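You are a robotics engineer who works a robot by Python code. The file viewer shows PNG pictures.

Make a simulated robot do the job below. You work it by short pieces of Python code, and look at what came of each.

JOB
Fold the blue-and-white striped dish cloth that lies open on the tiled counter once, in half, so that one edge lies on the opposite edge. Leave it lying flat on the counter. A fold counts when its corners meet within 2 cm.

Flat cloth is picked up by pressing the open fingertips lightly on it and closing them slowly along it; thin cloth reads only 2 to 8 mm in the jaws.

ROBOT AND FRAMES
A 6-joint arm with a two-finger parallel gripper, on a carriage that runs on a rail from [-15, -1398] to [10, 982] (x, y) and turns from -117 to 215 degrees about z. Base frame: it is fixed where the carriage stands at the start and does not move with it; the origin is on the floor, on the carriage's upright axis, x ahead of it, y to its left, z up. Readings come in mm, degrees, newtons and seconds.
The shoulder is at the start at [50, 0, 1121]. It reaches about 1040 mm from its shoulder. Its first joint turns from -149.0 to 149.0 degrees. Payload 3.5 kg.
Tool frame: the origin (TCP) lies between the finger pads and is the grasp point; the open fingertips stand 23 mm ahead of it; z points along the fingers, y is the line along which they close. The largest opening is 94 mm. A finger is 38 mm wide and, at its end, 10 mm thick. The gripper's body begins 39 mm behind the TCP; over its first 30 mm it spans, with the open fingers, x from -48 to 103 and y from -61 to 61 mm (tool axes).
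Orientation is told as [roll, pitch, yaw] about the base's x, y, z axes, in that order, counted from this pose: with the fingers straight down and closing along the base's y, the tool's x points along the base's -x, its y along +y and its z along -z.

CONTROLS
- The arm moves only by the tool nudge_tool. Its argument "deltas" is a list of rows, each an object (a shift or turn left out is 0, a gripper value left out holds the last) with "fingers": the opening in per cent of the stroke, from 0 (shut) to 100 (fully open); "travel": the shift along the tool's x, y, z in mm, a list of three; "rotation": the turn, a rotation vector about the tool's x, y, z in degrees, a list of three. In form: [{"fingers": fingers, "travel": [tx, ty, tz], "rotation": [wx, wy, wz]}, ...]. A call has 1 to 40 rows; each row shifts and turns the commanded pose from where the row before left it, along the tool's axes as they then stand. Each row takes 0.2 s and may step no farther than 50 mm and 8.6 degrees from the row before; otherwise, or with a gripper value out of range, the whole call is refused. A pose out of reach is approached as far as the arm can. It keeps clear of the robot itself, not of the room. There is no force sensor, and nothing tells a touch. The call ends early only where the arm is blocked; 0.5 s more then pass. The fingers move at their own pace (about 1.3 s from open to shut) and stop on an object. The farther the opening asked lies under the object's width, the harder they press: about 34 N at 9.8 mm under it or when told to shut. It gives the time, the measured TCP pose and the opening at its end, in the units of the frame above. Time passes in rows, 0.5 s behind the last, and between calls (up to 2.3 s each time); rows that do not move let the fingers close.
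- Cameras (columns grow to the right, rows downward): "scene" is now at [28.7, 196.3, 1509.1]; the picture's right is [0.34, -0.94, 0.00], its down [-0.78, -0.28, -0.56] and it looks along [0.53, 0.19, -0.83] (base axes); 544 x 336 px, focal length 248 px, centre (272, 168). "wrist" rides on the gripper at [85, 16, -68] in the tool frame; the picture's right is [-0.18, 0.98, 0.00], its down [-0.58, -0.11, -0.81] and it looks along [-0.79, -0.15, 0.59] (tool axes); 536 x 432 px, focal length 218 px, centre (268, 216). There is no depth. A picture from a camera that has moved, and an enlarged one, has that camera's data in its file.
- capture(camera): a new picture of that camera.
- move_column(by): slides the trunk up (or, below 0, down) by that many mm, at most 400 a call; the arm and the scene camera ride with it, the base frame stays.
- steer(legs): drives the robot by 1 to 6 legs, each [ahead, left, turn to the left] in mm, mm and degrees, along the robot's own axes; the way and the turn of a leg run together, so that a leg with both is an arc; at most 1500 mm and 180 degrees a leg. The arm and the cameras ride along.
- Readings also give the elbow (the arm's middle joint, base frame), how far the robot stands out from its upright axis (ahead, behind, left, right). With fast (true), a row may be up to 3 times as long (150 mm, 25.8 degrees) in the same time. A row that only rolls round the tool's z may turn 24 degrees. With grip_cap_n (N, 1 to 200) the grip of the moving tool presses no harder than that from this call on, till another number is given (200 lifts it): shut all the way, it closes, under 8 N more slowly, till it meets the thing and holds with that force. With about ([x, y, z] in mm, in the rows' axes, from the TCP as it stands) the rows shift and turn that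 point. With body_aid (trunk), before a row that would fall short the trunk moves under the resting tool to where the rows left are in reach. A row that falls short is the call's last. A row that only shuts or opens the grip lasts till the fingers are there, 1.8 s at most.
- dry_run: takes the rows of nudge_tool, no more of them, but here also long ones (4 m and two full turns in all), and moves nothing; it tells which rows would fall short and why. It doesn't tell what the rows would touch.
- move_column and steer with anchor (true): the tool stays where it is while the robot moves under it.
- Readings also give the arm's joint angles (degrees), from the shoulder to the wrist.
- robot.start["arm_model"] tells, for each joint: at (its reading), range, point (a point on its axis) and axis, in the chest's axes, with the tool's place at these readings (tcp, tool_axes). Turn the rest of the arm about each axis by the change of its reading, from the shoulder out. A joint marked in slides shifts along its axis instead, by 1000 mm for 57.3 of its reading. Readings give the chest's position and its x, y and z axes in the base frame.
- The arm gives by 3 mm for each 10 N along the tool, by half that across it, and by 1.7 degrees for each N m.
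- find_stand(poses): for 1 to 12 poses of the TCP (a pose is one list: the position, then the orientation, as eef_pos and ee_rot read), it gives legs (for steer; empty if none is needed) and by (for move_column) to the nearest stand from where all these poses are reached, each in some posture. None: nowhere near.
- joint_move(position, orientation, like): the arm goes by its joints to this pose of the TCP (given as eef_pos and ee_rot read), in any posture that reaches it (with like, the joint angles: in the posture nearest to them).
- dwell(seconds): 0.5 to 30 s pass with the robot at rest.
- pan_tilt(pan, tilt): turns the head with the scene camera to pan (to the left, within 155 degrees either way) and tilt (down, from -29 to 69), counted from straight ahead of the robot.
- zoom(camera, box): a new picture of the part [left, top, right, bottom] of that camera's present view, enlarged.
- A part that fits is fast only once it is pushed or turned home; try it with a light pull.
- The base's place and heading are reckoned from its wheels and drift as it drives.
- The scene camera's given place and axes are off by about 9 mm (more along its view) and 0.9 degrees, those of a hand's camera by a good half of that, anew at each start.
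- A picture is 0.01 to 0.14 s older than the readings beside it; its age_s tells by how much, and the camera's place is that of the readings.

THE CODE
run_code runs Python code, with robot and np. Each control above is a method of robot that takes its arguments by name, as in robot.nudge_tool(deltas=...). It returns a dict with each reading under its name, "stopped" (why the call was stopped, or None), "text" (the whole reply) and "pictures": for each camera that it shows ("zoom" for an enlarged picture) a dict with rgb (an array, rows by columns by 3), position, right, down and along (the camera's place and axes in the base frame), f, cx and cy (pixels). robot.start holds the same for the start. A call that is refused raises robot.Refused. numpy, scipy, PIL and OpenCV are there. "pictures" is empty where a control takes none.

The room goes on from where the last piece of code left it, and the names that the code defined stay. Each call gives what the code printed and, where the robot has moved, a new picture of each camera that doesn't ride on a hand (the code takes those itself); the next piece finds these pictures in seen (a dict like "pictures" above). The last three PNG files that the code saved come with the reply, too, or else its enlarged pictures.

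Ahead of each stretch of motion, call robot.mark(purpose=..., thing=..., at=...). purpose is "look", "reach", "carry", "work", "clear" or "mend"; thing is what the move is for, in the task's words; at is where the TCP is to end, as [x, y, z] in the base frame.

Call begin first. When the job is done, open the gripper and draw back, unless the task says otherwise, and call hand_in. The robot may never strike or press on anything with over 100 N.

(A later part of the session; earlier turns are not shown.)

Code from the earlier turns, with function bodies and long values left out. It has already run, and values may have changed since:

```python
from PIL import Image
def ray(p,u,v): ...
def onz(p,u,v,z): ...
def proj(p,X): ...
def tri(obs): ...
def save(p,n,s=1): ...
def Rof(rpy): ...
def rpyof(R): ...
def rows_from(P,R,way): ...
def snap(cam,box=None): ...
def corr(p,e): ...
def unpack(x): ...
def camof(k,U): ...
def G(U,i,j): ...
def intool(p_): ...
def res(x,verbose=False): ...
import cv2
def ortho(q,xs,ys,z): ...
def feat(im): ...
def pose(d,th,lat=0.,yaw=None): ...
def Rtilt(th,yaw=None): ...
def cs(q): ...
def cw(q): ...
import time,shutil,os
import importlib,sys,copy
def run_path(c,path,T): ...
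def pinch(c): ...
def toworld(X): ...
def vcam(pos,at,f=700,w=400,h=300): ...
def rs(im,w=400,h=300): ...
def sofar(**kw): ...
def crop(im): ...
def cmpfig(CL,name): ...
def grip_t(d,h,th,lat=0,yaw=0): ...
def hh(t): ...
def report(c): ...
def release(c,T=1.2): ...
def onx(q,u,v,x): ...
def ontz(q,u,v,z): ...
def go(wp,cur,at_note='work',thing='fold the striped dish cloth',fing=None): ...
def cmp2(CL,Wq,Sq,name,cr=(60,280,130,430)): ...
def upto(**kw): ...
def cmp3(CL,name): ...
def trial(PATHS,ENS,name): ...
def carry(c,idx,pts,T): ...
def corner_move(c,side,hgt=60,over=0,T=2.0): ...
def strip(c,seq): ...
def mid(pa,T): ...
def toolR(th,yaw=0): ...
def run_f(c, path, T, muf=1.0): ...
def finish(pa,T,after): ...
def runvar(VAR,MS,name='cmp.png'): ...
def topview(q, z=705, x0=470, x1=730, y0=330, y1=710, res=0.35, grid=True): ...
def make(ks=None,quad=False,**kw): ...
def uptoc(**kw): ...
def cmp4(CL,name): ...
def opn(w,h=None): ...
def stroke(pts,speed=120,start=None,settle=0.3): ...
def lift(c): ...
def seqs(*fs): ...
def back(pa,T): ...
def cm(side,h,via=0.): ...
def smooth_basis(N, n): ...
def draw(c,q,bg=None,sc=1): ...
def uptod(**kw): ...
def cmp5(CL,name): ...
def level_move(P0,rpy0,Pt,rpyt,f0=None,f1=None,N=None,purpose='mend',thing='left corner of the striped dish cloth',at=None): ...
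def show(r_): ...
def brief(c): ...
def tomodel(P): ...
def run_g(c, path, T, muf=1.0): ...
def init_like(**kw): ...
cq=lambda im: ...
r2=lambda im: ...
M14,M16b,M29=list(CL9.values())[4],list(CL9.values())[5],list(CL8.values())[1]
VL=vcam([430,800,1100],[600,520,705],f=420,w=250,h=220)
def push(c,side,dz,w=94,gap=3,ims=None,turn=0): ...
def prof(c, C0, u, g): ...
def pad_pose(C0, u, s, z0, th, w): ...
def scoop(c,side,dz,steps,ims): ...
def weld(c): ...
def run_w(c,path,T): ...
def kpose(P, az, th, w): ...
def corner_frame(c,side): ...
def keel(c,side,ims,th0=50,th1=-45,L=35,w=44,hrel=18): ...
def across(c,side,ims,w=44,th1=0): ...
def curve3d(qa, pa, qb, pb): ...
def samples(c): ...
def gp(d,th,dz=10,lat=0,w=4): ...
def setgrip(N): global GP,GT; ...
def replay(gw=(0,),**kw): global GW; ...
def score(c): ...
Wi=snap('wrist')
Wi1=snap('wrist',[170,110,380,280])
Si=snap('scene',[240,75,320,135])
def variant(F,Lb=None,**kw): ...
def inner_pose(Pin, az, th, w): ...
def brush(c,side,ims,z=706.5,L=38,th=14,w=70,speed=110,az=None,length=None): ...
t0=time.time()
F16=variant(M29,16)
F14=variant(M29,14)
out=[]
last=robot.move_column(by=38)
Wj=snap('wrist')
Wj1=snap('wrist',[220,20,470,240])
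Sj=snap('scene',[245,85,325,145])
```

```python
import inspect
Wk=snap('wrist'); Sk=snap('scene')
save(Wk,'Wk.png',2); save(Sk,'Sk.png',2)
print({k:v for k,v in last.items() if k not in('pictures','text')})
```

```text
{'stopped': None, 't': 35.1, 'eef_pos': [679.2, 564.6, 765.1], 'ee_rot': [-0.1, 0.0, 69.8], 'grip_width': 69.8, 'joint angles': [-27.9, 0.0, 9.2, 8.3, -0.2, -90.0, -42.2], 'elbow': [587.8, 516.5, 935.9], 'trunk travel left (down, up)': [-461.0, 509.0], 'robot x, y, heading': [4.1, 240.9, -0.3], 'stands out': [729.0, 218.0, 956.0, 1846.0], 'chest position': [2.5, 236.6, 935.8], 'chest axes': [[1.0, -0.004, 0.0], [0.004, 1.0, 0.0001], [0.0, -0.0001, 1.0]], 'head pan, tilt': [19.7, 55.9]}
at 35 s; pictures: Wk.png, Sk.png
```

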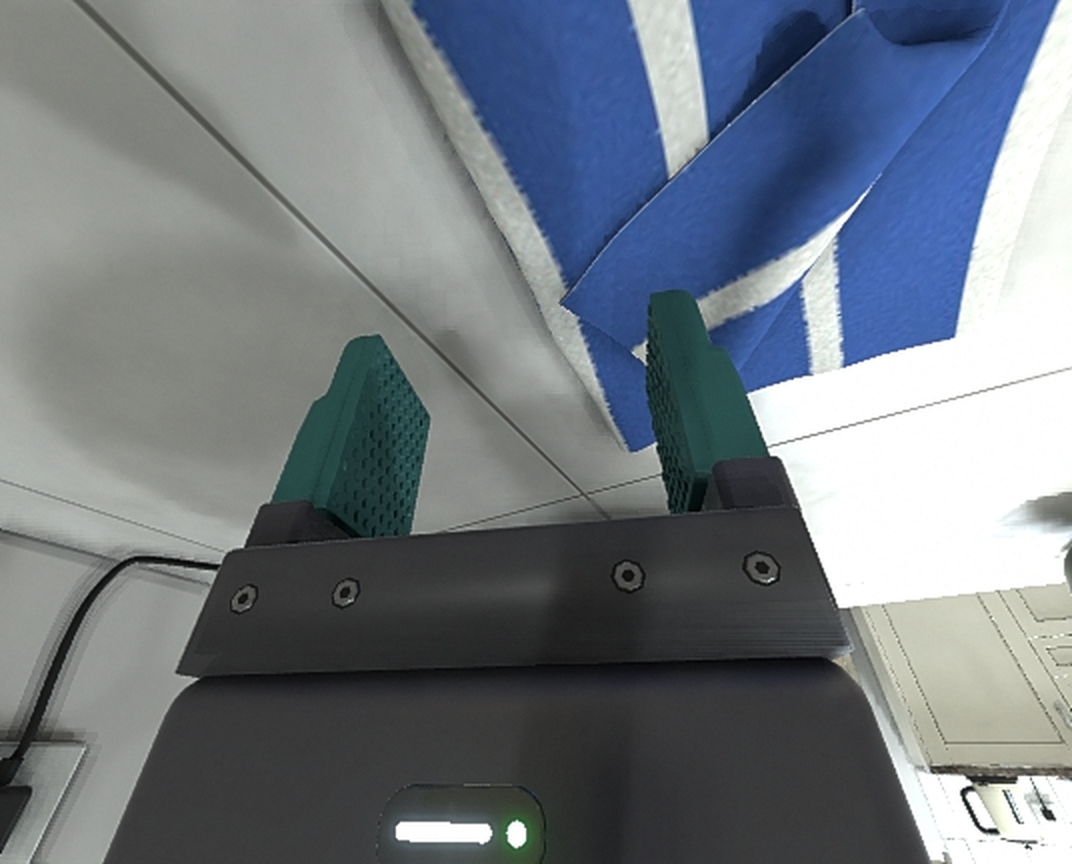

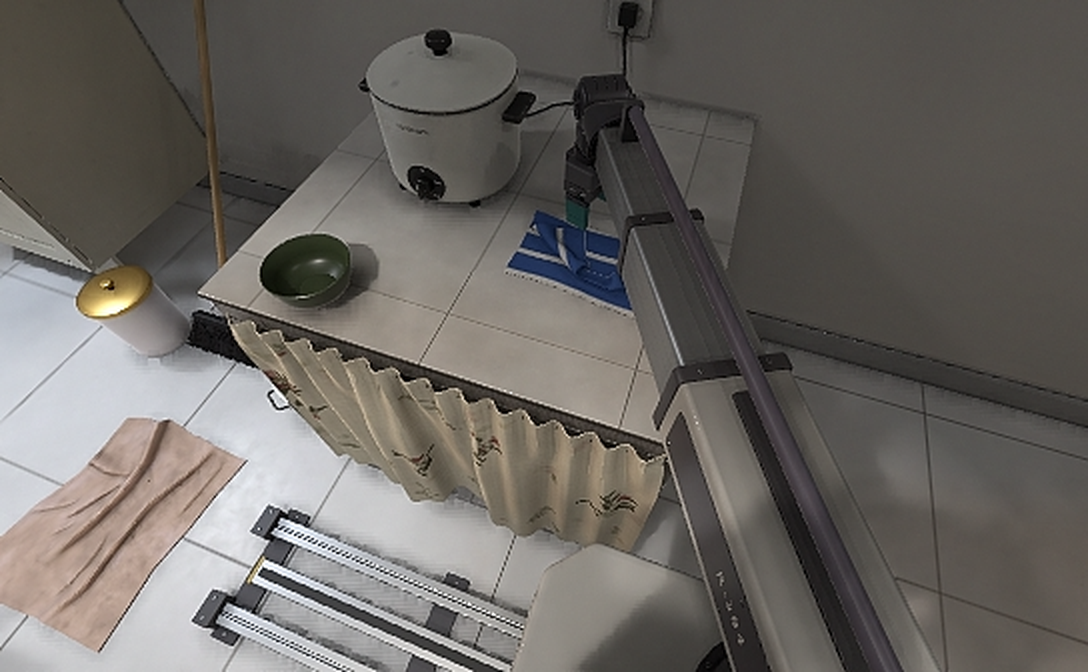

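```python
Sk1=snap('scene',[245,95,325,165]); save(Sk1,'Sk1.png',2)
Wk1=snap('wrist',[240,70,400,230]); save(Wk1,'Wk1.png',2)
Image.fromarray(topview(cw(Wk),z=708,x0=490,x1=730,y0=440,y1=700,res=0.3)).save('tv.png')
print(Sk1['rgb'].shape,Wk1['rgb'].shape)
```

```text
(336, 544, 3) (432, 536, 3)
at 35 s; pictures: Sk1.png, Wk1.png, tv.png
```

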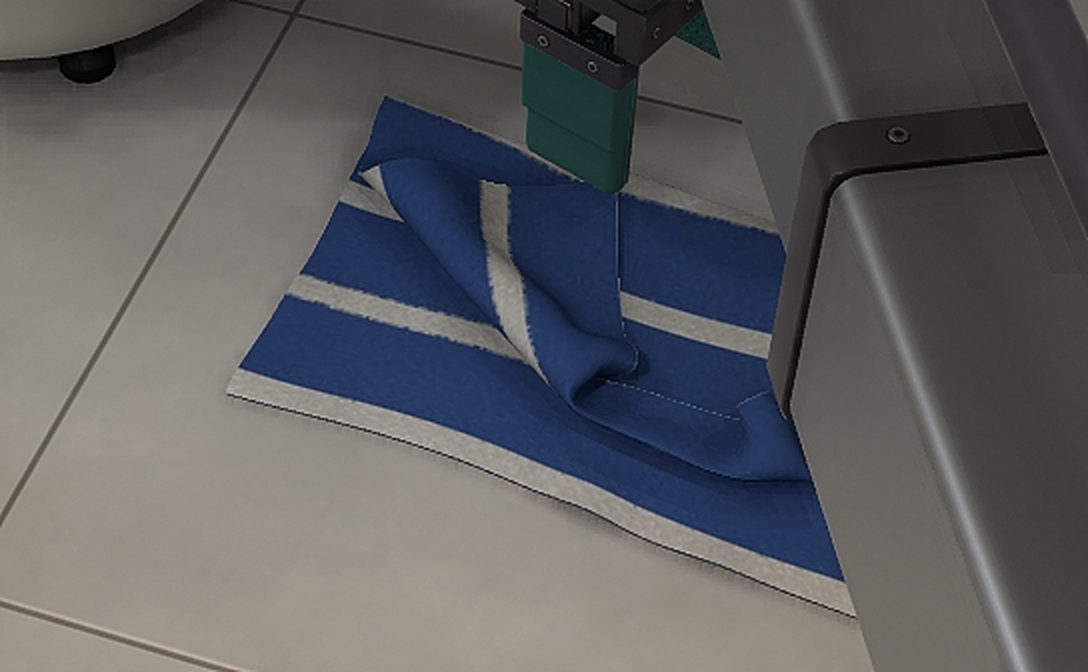

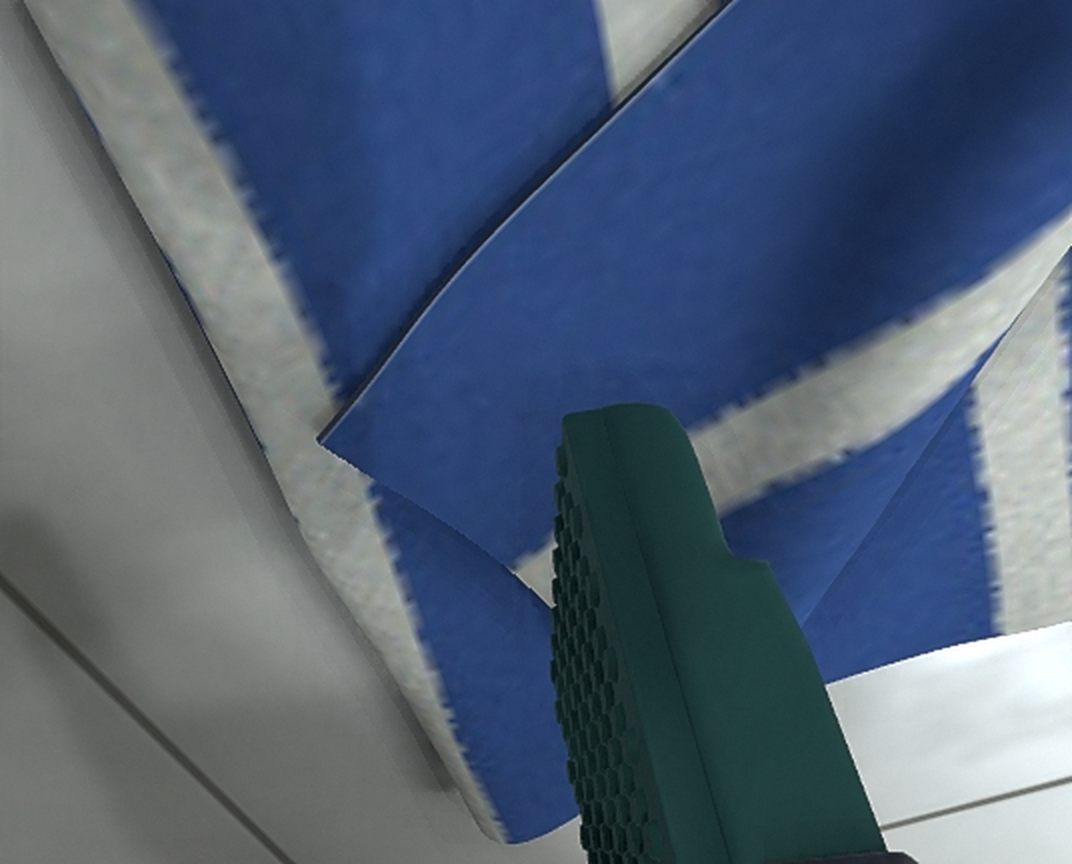

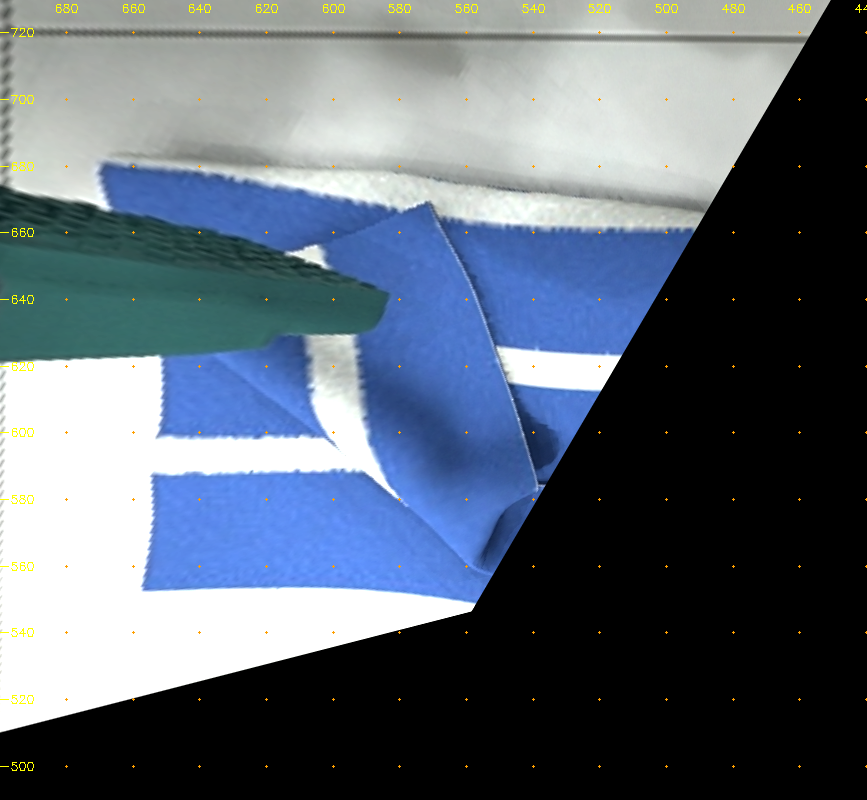

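```python
Wk2=snap('wrist',[330,0,520,190]); save(Wk2,'Wk2.png',2)
Sk2=snap('scene',[258,103,304,143]); save(Sk2,'Sk2.png',2)
```

```text
at 35 s; pictures: Wk2.png, Sk2.png
```

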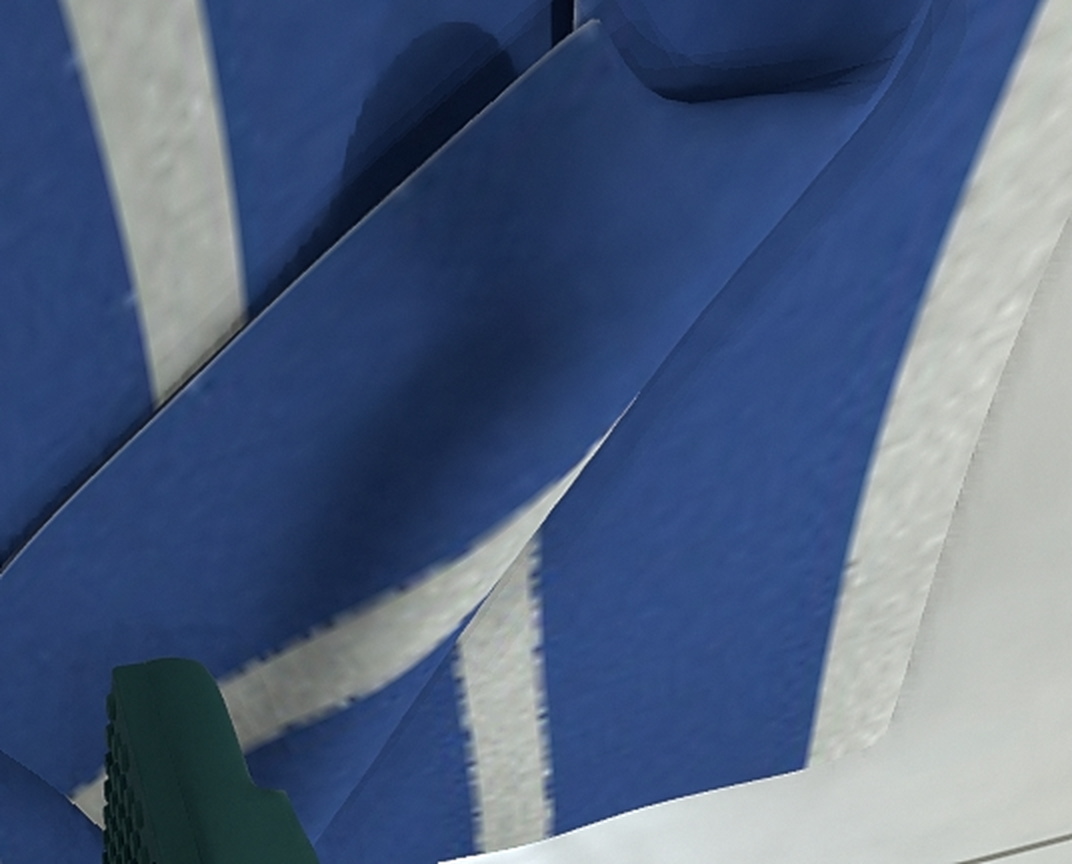

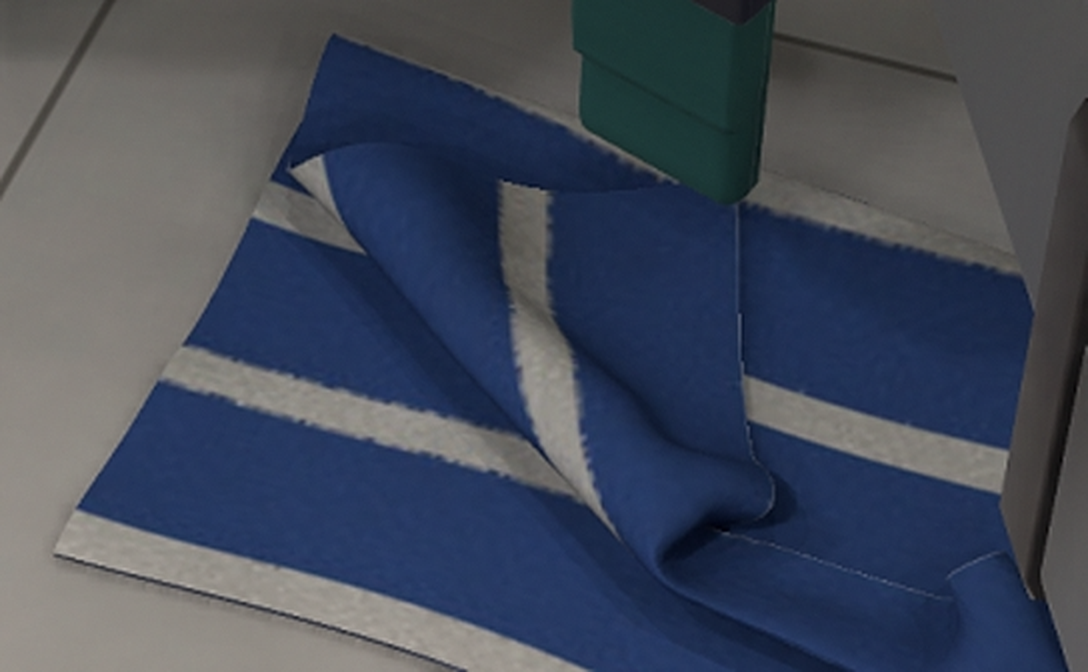

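```python
a=cw(Wk2);b=cs(Sk2)
pa=[(72,797),(220,682),(280,648),(340,617),(400,588),(460,555),(520,508),(560,478),(600,440),(635,398)]
pb=[(551,192),(548,240),(549,290),(556,322),(570,348),(579,390),(583,440),(591,480),(602,512),(616,536)]
C1=curve3d(a,pa,b,pb);print(C1)
pa=[(245,750),(300,722),(360,697),(410,668),(450,635),(490,597)]
pb=[(503,181),(499,230),(503,280),(512,320),(517,380),(526,415),(540,450),(560,475)]
C2=curve3d(a,pa,b,pb);print(C2)
nn_=np.array([-0.83,0.56]);tt_=np.array([0.56,0.83]);O=np.array([609,612])
for C_ in (C1,C2): print(np.c_[(C_[:,:2]-O)@nn_,(C_[:,:2]-O)@tt_,C_[:,2]].round(1))
print('NL',tri([(a,877/2,745/2),(b,54/2,555/2)]), onz(b,54/2,555/2,701))
print('loop end',tri([(cw(Wk1),512/2,843/2),(b,333/2,35/2)]))
print('mouth',[onz(b,u/2,v/2,z).round(1) for u,v,z in [(293,168,712),(385,143,722),(660,570,708),(400,290,710),(540,450,710)]])
# tip
for z in (710,713,716): print(z,onz(cw(Wk1),318/2,440/2,z).round(1))
print('tip via edge', curve3d(cw(Wk1),[(318,440),(400,345),(500,225),(612,108)],b,[(736,170),(738,205),(739,300),(745,380),(750,440)]))
for z in (706,709): print(z,[onz(cw(Wk1),u/2,v/2,z).round(1) for u,v in [(75,95),(170,265),(265,450),(300,530),(390,660),(490,835)]])
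```

```text
[[656.5 607.1 704.6   0. ]
 [629.1 597.6 703.    0. ]
 [620.2 593.1 706.3   0. ]
 [612.5 588.9 710.2   0. ]
 [605.5 586.1 712.9   0. ]
 [599.  583.2 714.9   0. ]
 [592.3 580.5 714.6   0. ]
 [588.2 578.9 714.5   0. ]
 [583.9 576.9 713.7   0. ]
 [580.1 574.8 712.2   0. ]]
[[628.9 608.5 707.7   0. ]
 [620.6 604.7 710.2   0. ]
 [612.6 601.3 713.3   0. ]
 [606.  598.8 714.1   0. ]
 [600.6 596.6 713.2   0. ]
 [595.4 593.9 712.4   0. ]]
[[-42.2  22.5 704.6]
 [-24.7  -0.7 703. ]
 [-19.9  -9.4 706.3]
 [-15.8 -17.2 710.2]
 [-11.6 -23.5 712.9]
 [ -7.8 -29.5 714.9]
 [ -3.8 -35.5 714.6]
 [ -1.3 -39.1 714.5]
 [  1.2 -43.2 713.7]
 [  3.2 -47.1 712.2]]
[[-18.5   8.2 707.7]
 [-13.7   0.4 710.2]
 [ -9.   -6.9 713.3]
 [ -4.9 -12.6 714.1]
 [ -1.7 -17.5 713.2]
 [  1.2 -22.6 712.4]]
NL (array([536.7456116 , 670.91203028, 698.53056767]), [0.20750289876489478, 0.20750289876507497]) [534.94876819 670.14306295 701.        ]
loop end (array([679.29599242, 662.87415202, 713.1847724 ]), [0.9952950876435468, 0.995295087643466])
mouth [array([641.2, 658.4, 712. ]), array([644.3, 639.3, 722. ]), array([564.3, 555.4, 708. ]), array([617.2, 626.7, 710. ]), array([584.7, 586.4, 710. ])]
710 [668.6 569.6 710. ]
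713 [667.7 567.5 713. ]
716 [666.7 565.5 716. ]
tip via edge [[669.1 570.6 708.5   0. ]
 [655.6 566.1 704.9   0. ]
 [640.6 560.8 700.5   0. ]
 [626.1 555.6 699.3   0. ]]
706 [array([671.4, 524.2, 706. ]), array([673.1, 543.5, 706. ]), array([676.5, 570.3, 706. ]), array([679. , 584.2, 706. ]), array([679.6, 614.1, 706. ]), array([684. , 667.5, 706. ])]
709 [array([670.4, 523.3, 709. ]), array([672.1, 542.2, 709. ]), array([675.4, 568.3, 709. ]), array([677.8, 581.8, 709. ]), array([678.4, 611. , 709. ]), array([682.7, 663.1, 709. ])]
at 35 s; pictures: none, as the robot has not moved
```

```python
last=level_move(last['eef_pos'],last['ee_rot'],[607.6,600.9,765],[0,0,53],f1=39,purpose='mend',thing='left dog-ear of the striped dish cloth',at=[607.6,600.9,730.5])
Wl=snap('wrist');save(Wl,'Wl.png',2)
Wl1=snap('wrist',[150,60,390,254]);save(Wl1,'Wl1.png',2)
Sl=snap('scene',[245,95,325,165]); save(Sl,'Sl.png',2)
```

```text
{'t': 36.1, 'eef_pos': [605.9, 600.9, 763.9], 'ee_rot': [0.1, -0.4, 52.8], 'grip_width': 37.0, 'trunk travel left (down, up)': [-461.0, 509.0], 'stopped': None} [1.0, -0.004, 0.0] []
at 36 s; pictures: scene, Wl.png, Wl1.png, Sl.png
```

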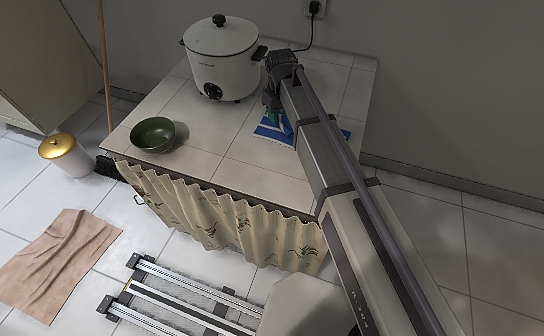

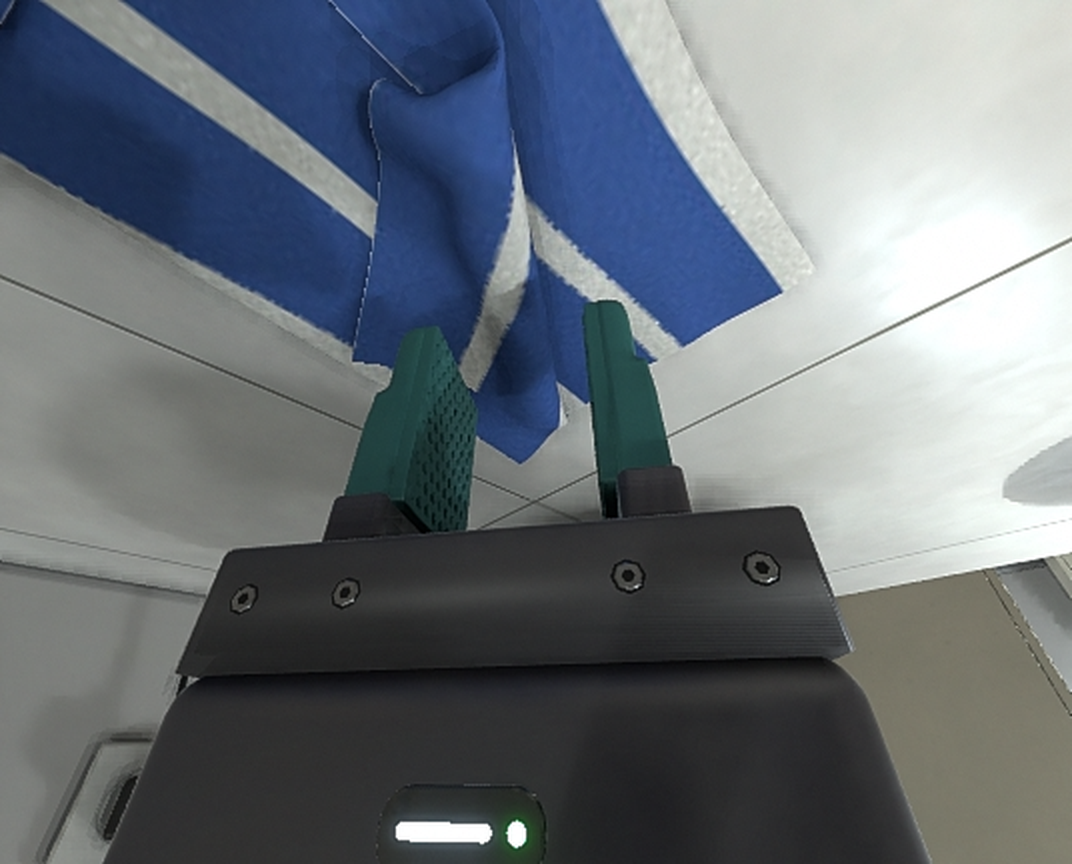

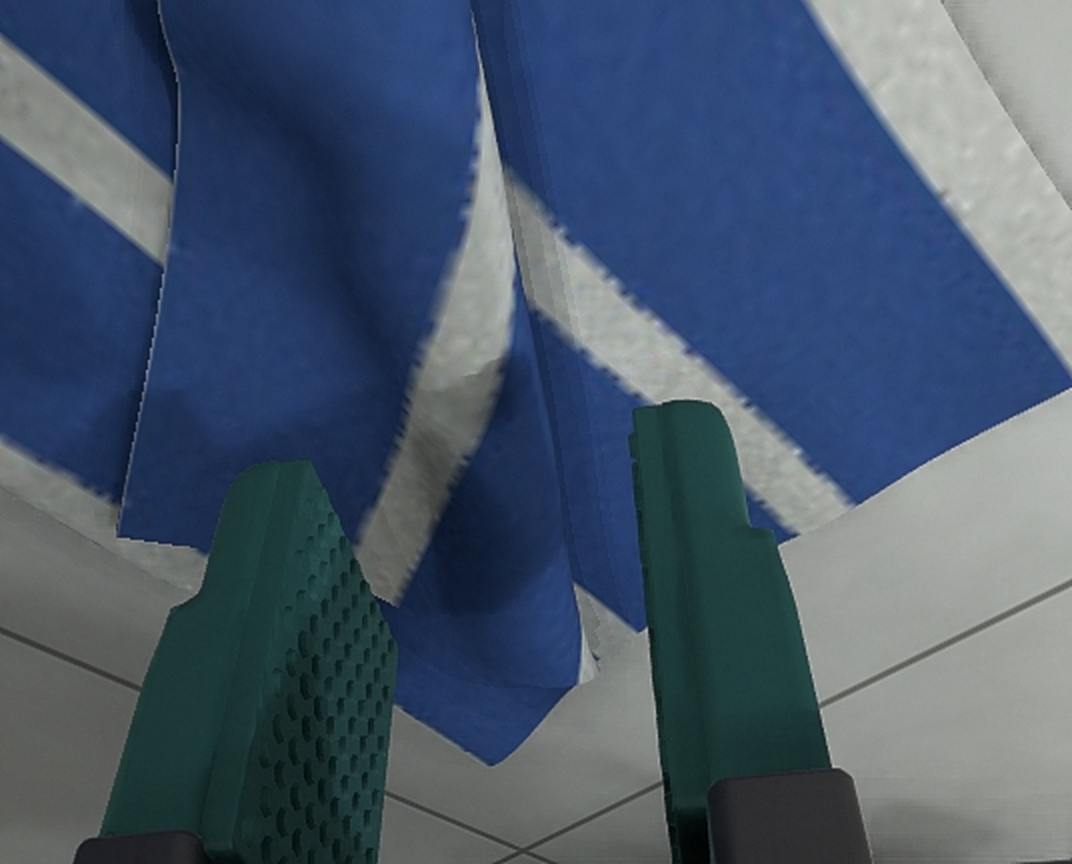

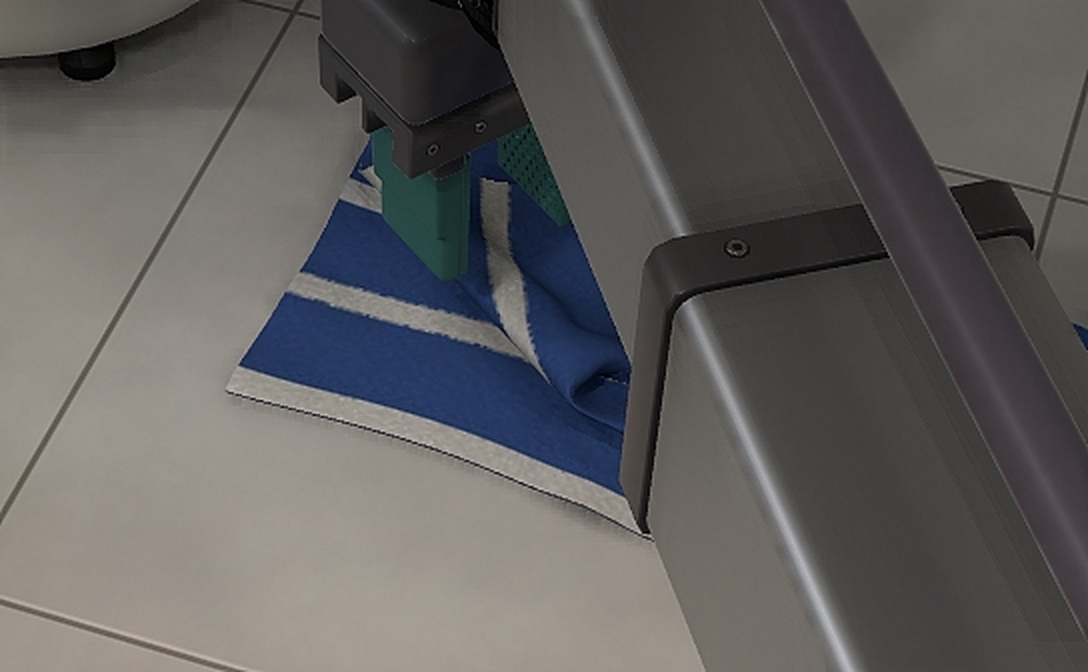

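```python
a=cw(Wk2);b=cw(Wl1)
pa=[(220,682),(280,648),(340,617),(400,588),(460,555),(520,508),(560,478),(600,440),(635,398)]
pb=[(358,548),(382,500),(404,420),(422,358),(445,285),(466,215),(478,150),(481,100),(479,60)]
C1=curve3d(a,pa,b,pb)
pa=[(245,750),(300,722),(360,697),(410,668),(450,635),(490,597)]
pb=[(400,603),(430,530),(465,460),(497,390),(510,335),(516,280),(512,235)]
C2=curve3d(a,pa,b,pb)
P_=np.array(last['eef_pos']);R_=Rof(last['ee_rot'])
for C_ in (C1,C2): print(np.c_[((C_[:,:3]-P_)@R_)[:,:2],C_[:,2]].round(1))
print('tip',tri([(cw(Wk1),318/2,440/2),(b,117/2,536/2)]))
print('NL',tri([(a,877/2,745/2),(cw(Wl),815/2,270/2)]))
print('loopend',tri([(cw(Wk1),512/2,843/2),(b,493/2,766/2)]))
print('kink',tri([(a,597/2,20/2),(cw(Wl),380/2,80/2)]))
def overlay(q,pts,name,sc=2,closed=True):
    im=np.array(Image.fromarray(q['rgb']).resize((q['rgb'].shape[1]*sc,q['rgb'].shape[0]*sc),Image.LANCZOS))
    for pl in pts:
        uv=np.array([proj(q,X)*sc for X in pl]).astype(np.int32);cv2.polylines(im,[uv],closed,(255,60,0),1)
    Image.fromarray(im).save(name)
def feet(P,R,w):
    return [[P+R@np.array([x,s*(w/2+y),23]) for x,y in [(-19,0),(19,0),(19,10),(-19,10)]] for s in (-1,1)]
overlay(b,feet(np.r_[P_[:2],730.5],R_,37),'ov.png')
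```

```text
[[-11.8 -19.9 701.8]
 [ -2.8 -15.5 705.1]
 [  5.  -11.5 708.5]
 [ 12.   -8.1 712. ]
 [ 18.3  -4.8 714.2]
 [ 24.5  -1.1 714. ]
 [ 28.5   1.1 714.1]
 [ 32.6   3.2 713.3]
 [ 36.6   5.  711.7]]
[[-20.  -13.5 707.2]
 [-12.   -9.  709.5]
 [ -4.2  -4.9 713. ]
 [  1.8  -1.3 714. ]
 [  6.7   1.7 713. ]
 [ 12.2   4.1 712.2]]
tip (array([668.9587684 , 570.1612389 , 710.34336395]), [0.724734444591686, 0.7247344445916837])
NL (array([535.64071862, 672.71963295, 696.97122355]), [0.039772743660405376, 0.03977274366038892])
loopend (array([679.19365582, 663.86471373, 712.50338353]), [0.8132013461145264, 0.813201346114561])
kink (array([582.89660126, 538.59455806, 708.71330918]), [0.15955201332523336, 0.15955201332516852])
at 36 s; pictures: ov.png
```

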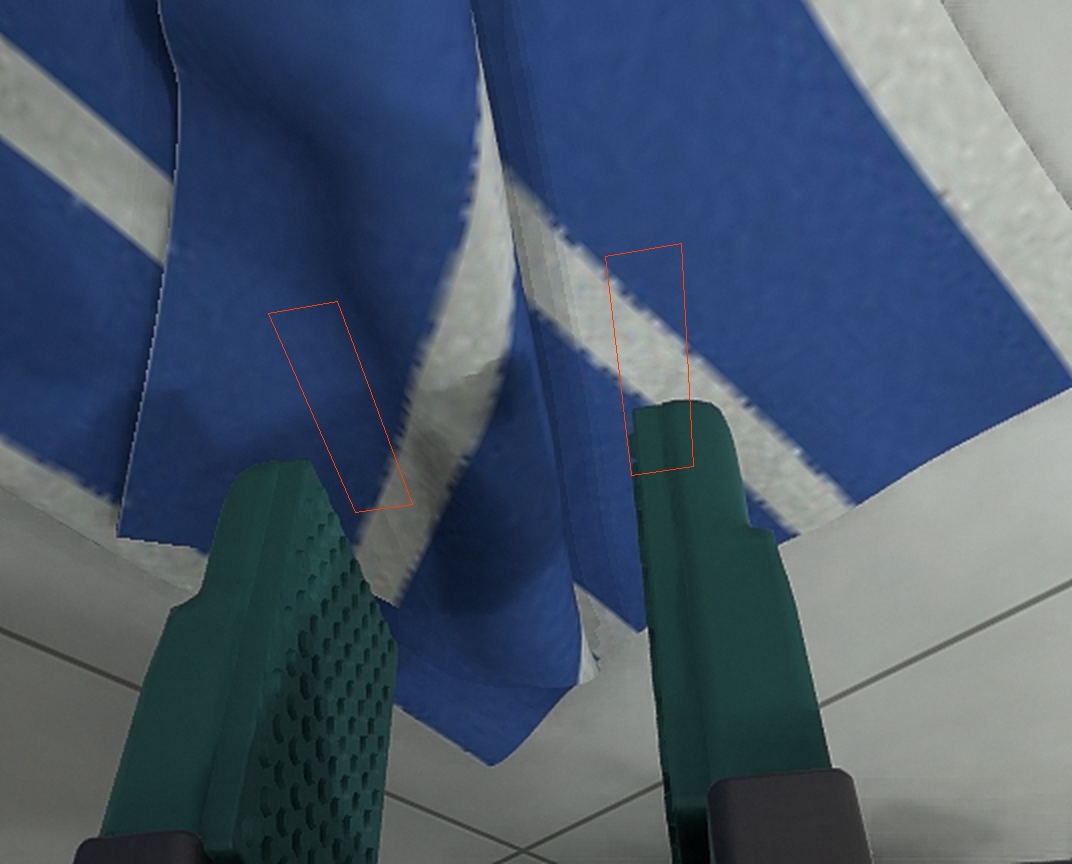

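```python
robot.mark(purpose='mend',thing='left dog-ear of the striped dish cloth',at=[620,590,730])
r=robot.move_column(by=-(last['eef_pos'][2]-730.2));show(r)
Wm0=snap('wrist',[150,60,390,254]);save(Wm0,'Wm0.png',2)
P_=np.array(r['eef_pos']);R_=Rof(r['ee_rot']);u_=-R_[:,1].copy();u_[2]=0;u_/=np.linalg.norm(u_)
way=[(P_+u_*17*i/6,R_,39*(1-i/6)) for i in range(1,7)]
rows=rows_from(P_,R_,way);d=robot.dry_run(deltas=rows)['text'];print(d)
if d.startswith('every') and abs(r['eef_pos'][2]-730.2)<1.6:
    last=robot.nudge_tool(deltas=rows);show(last)
    Wm=snap('wrist');save(Wm,'Wm.png',2)
    Sm=snap('scene',[245,95,325,165]); save(Sm,'Sm.png',2)
else: last=r
```

```text
{'t': 36.9, 'eef_pos': [606.1, 601.8, 728.3], 'ee_rot': [0.2, -0.4, 53.1], 'grip_width': 37.0, 'trunk travel left (down, up)': [-427.0, 543.0], 'stopped': None} [1.0, -0.004, -0.0001] []
every row is in reach
at 37 s; pictures: scene, Wm0.png
```

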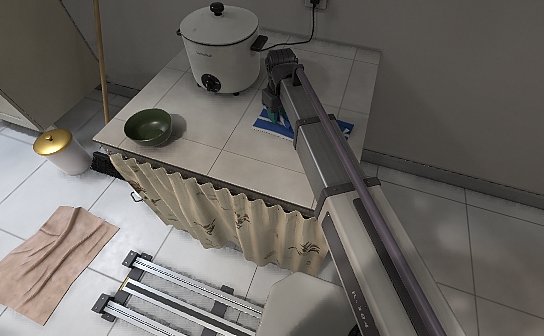

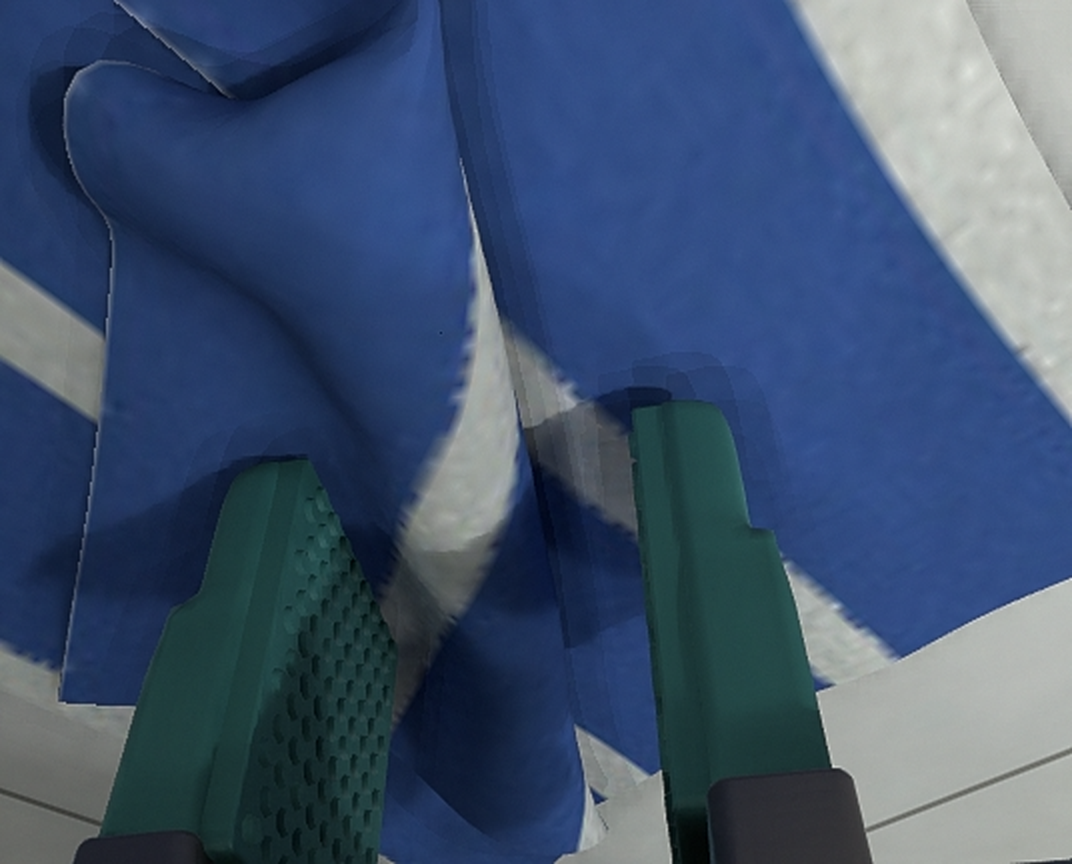

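```python
robot.mark(purpose='mend',thing='left dog-ear of the striped dish cloth',at=[620,591,731])
r=robot.move_column(by=2.5);show(r)
P_=np.array(r['eef_pos']);R_=Rof(r['ee_rot']);u_=-R_[:,1].copy();u_[2]=0;u_/=np.linalg.norm(u_)
way=[(P_+u_*17*i/6,R_,39*(1-i/6)) for i in range(1,7)]
rows=rows_from(P_,R_,way);d=robot.dry_run(deltas=rows)['text'];print(d)
if d.startswith('every') and 729.3<r['eef_pos'][2]<733:
    last=robot.nudge_tool(deltas=rows);show(last)
    Wm=snap('wrist');save(Wm,'Wm.png',2)
    Wm1=snap('wrist',[150,60,390,254]);save(Wm1,'Wm1.png',2)
    Sm=snap('scene',[245,85,335,165]); save(Sm,'Sm.png',2)
else: last=r
```

```text
{'t': 37.7, 'eef_pos': [607.1, 602.0, 731.0], 'ee_rot': [0.2, -0.4, 53.1], 'grip_width': 37.0, 'trunk travel left (down, up)': [-429.0, 541.0], 'stopped': None} [1.0, -0.004, 0.0] []
every row is in reach
{'t': 39.8, 'eef_pos': [619.9, 590.6, 733.1], 'ee_rot': [-0.3, -0.1, 53.2], 'grip_width': 2.3, 'trunk travel left (down, up)': [-429.0, 541.0], 'stopped': None} [1.0, -0.004, 0.0] []
at 40 s; pictures: scene, Wm.png, Wm1.png, Sm.png
```

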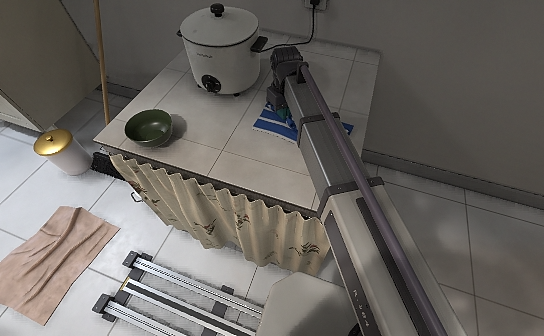

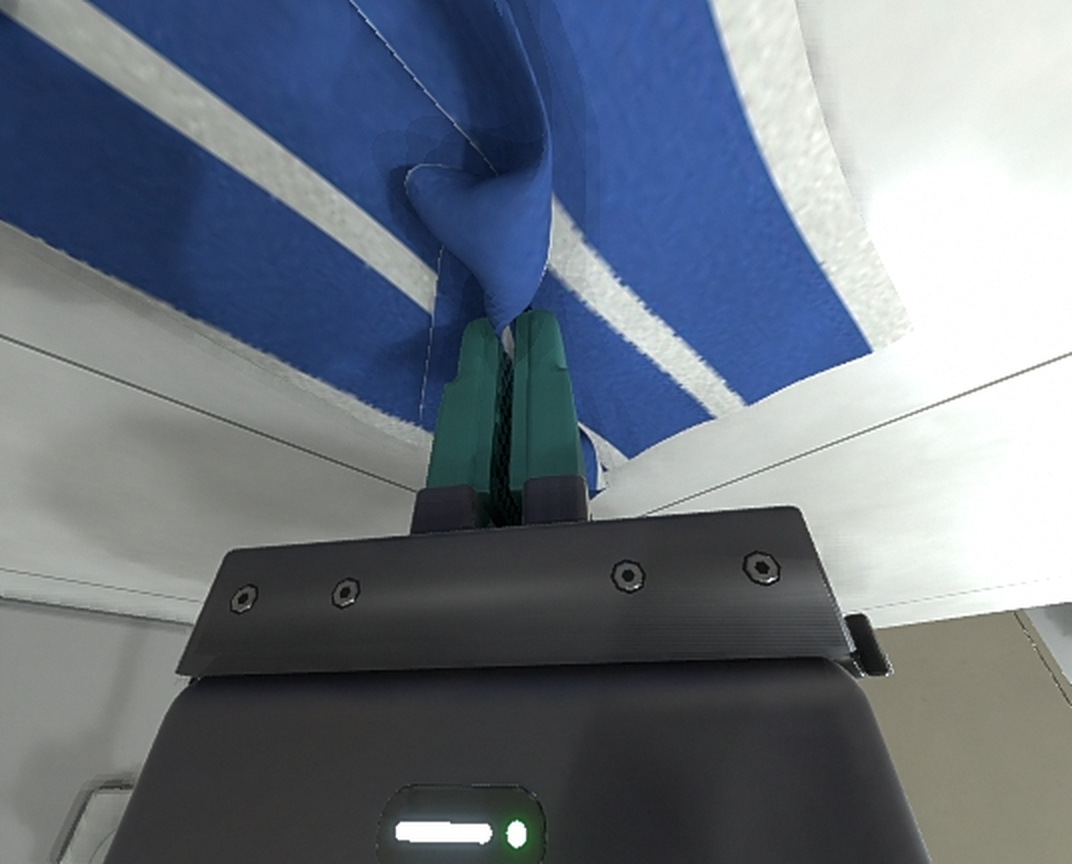

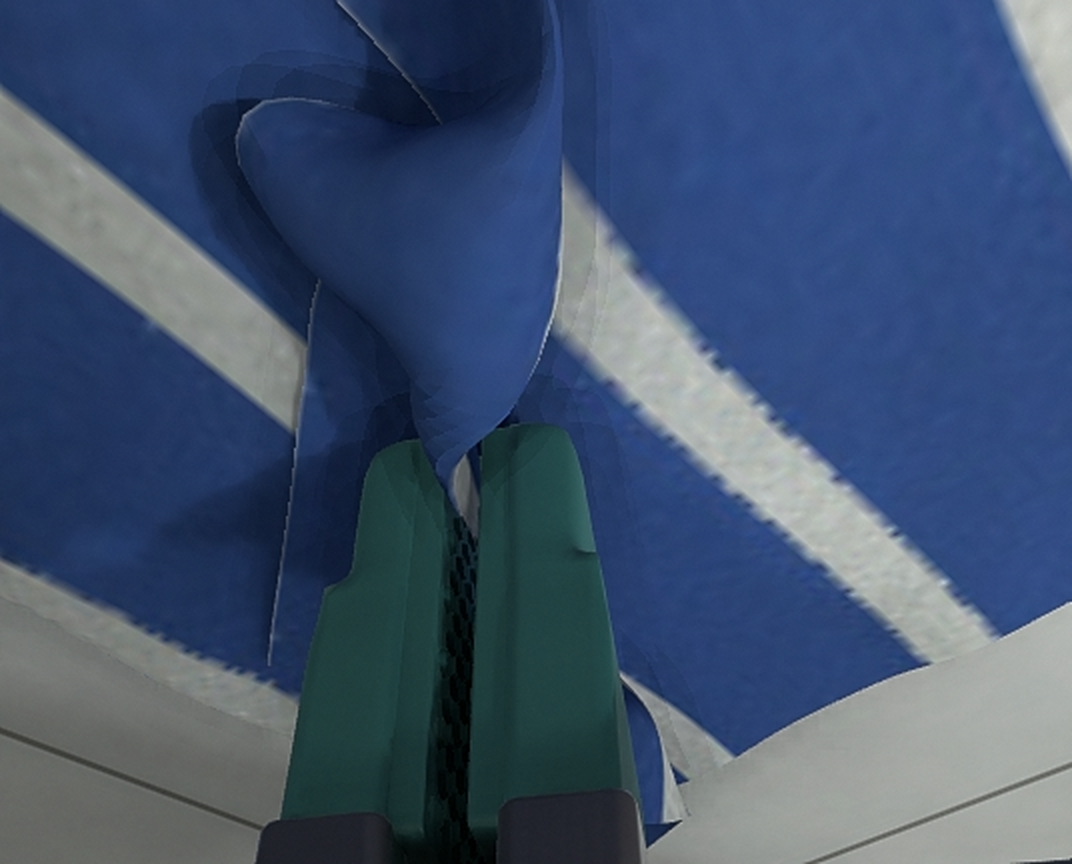

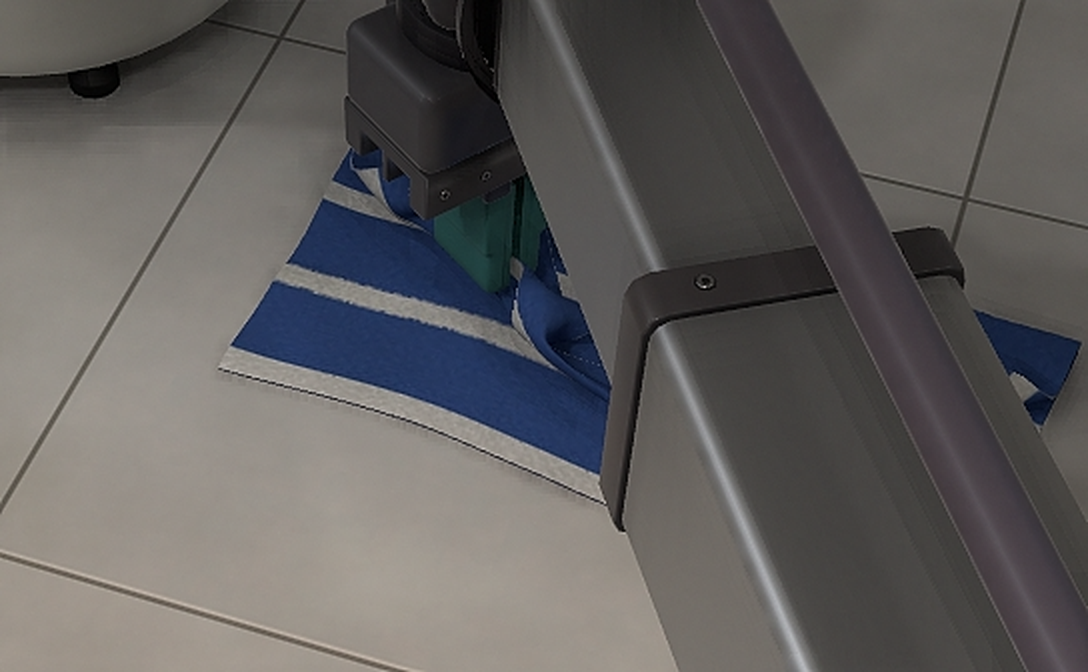

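```python
b=cw(Wm1)
for z in (706,709,712): print(z,onz(b,270/2,667/2,z).round(1),onz(b,297/2,435/2,z).round(1),onz(b,318/2,280/2,z).round(1))
b0=cw(Wm0)
for z in (706,709,712): print(z,onz(b0,60/2,700/2,z).round(1),onz(b0,98/2,422/2,z).round(1))
Image.fromarray(topview(cw(Wm),z=706,x0=510,x1=710,y0=500,y1=700,res=0.25)).save('tv.png')
```

```text
706 [668.  584.3 706. ] [625.8 562.8 706. ] [607.1 553.7 706. ]
709 [664.3 582.6 709. ] [623.4 561.8 709. ] [605.3 553.  709. ]
712 [660.5 580.9 712. ] [621.  560.8 712. ] [603.5 552.3 712. ]
706 [676.1 572.8 706. ] [620.6 555.2 706. ]
709 [671.4 571.8 709. ] [617.8 554.7 709. ]
712 [666.6 570.8 712. ] [615.  554.3 712. ]
at 40 s; pictures: tv.png
```

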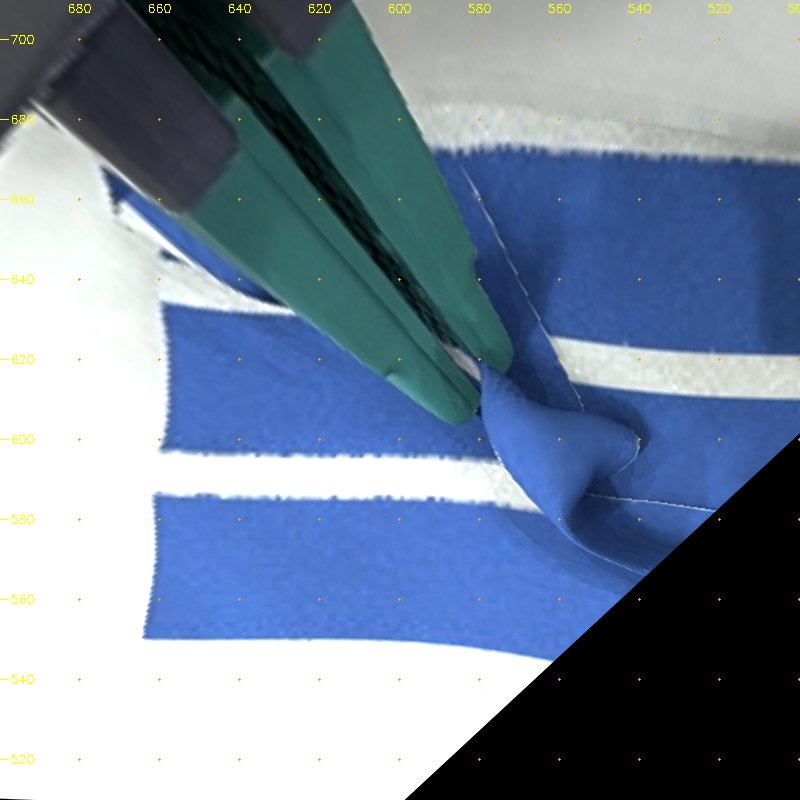

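```python
def tip_path(P0,rpy0,keys):
    # keys: list of (tip x, tip y, R, fingers); height follows from the constant wrist height
    Ra=Rof(rpy0);wz=P0[2]-172*Ra[2,2];way=[]
    for x,y,R,f in keys:
        P=np.array([x,y,0.])-23*R[:,2];P[2]=wz+172*R[2,2];way.append((P,R,f))
    return rows_from(P0,Ra,way),way
def tipof(r_): return np.array(r_['eef_pos'])+23*Rof(r_['ee_rot'])[:,2]
def go(rows,purpose,thing,at):
    d=robot.dry_run(deltas=rows)['text']
    if not d.startswith('every'): print(d);return None
    robot.mark(purpose=purpose,thing=thing,at=[float(v) for v in at])
    r_=robot.nudge_tool(deltas=rows);show(r_);print('tips',tipof(r_).round(1));return r_
T0=tipof(last);print(T0)
keys=[(T0[0]+29*s,T0[1]-5*s,Rof([-t,0,53.2]),0) for s,t in [(0.15,6),(0.35,11),(0.58,15),(0.8,17),(1,18)]]
rows,way=tip_path(np.array(last['eef_pos']),last['ee_rot'],keys)
r=go(rows,'mend','left dog-ear of the striped dish cloth',way[-1][0])
if r:
    last=r
    Wn=snap('wrist');save(Wn,'Wn.png',2)
    Wn1=snap('wrist',[150,100,340,254]);save(Wn1,'Wn1.png',2)
    Sn=snap('scene',[245,85,335,165]); save(Sn,'Sn.png',2)
```

```text
[620.02047582 590.56000424 710.10035031]
{'t': 41.2, 'eef_pos': [643.2, 590.5, 740.1], 'ee_rot': [-17.5, 0.2, 53.1], 'grip_width': 2.3, 'trunk travel left (down, up)': [-429.0, 541.0], 'stopped': None} [1.0, -0.004, 0.0] []
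tips [648.7 586.3 718.2]
at 41 s; pictures: scene, Wn.png, Wn1.png, Sn.png
```

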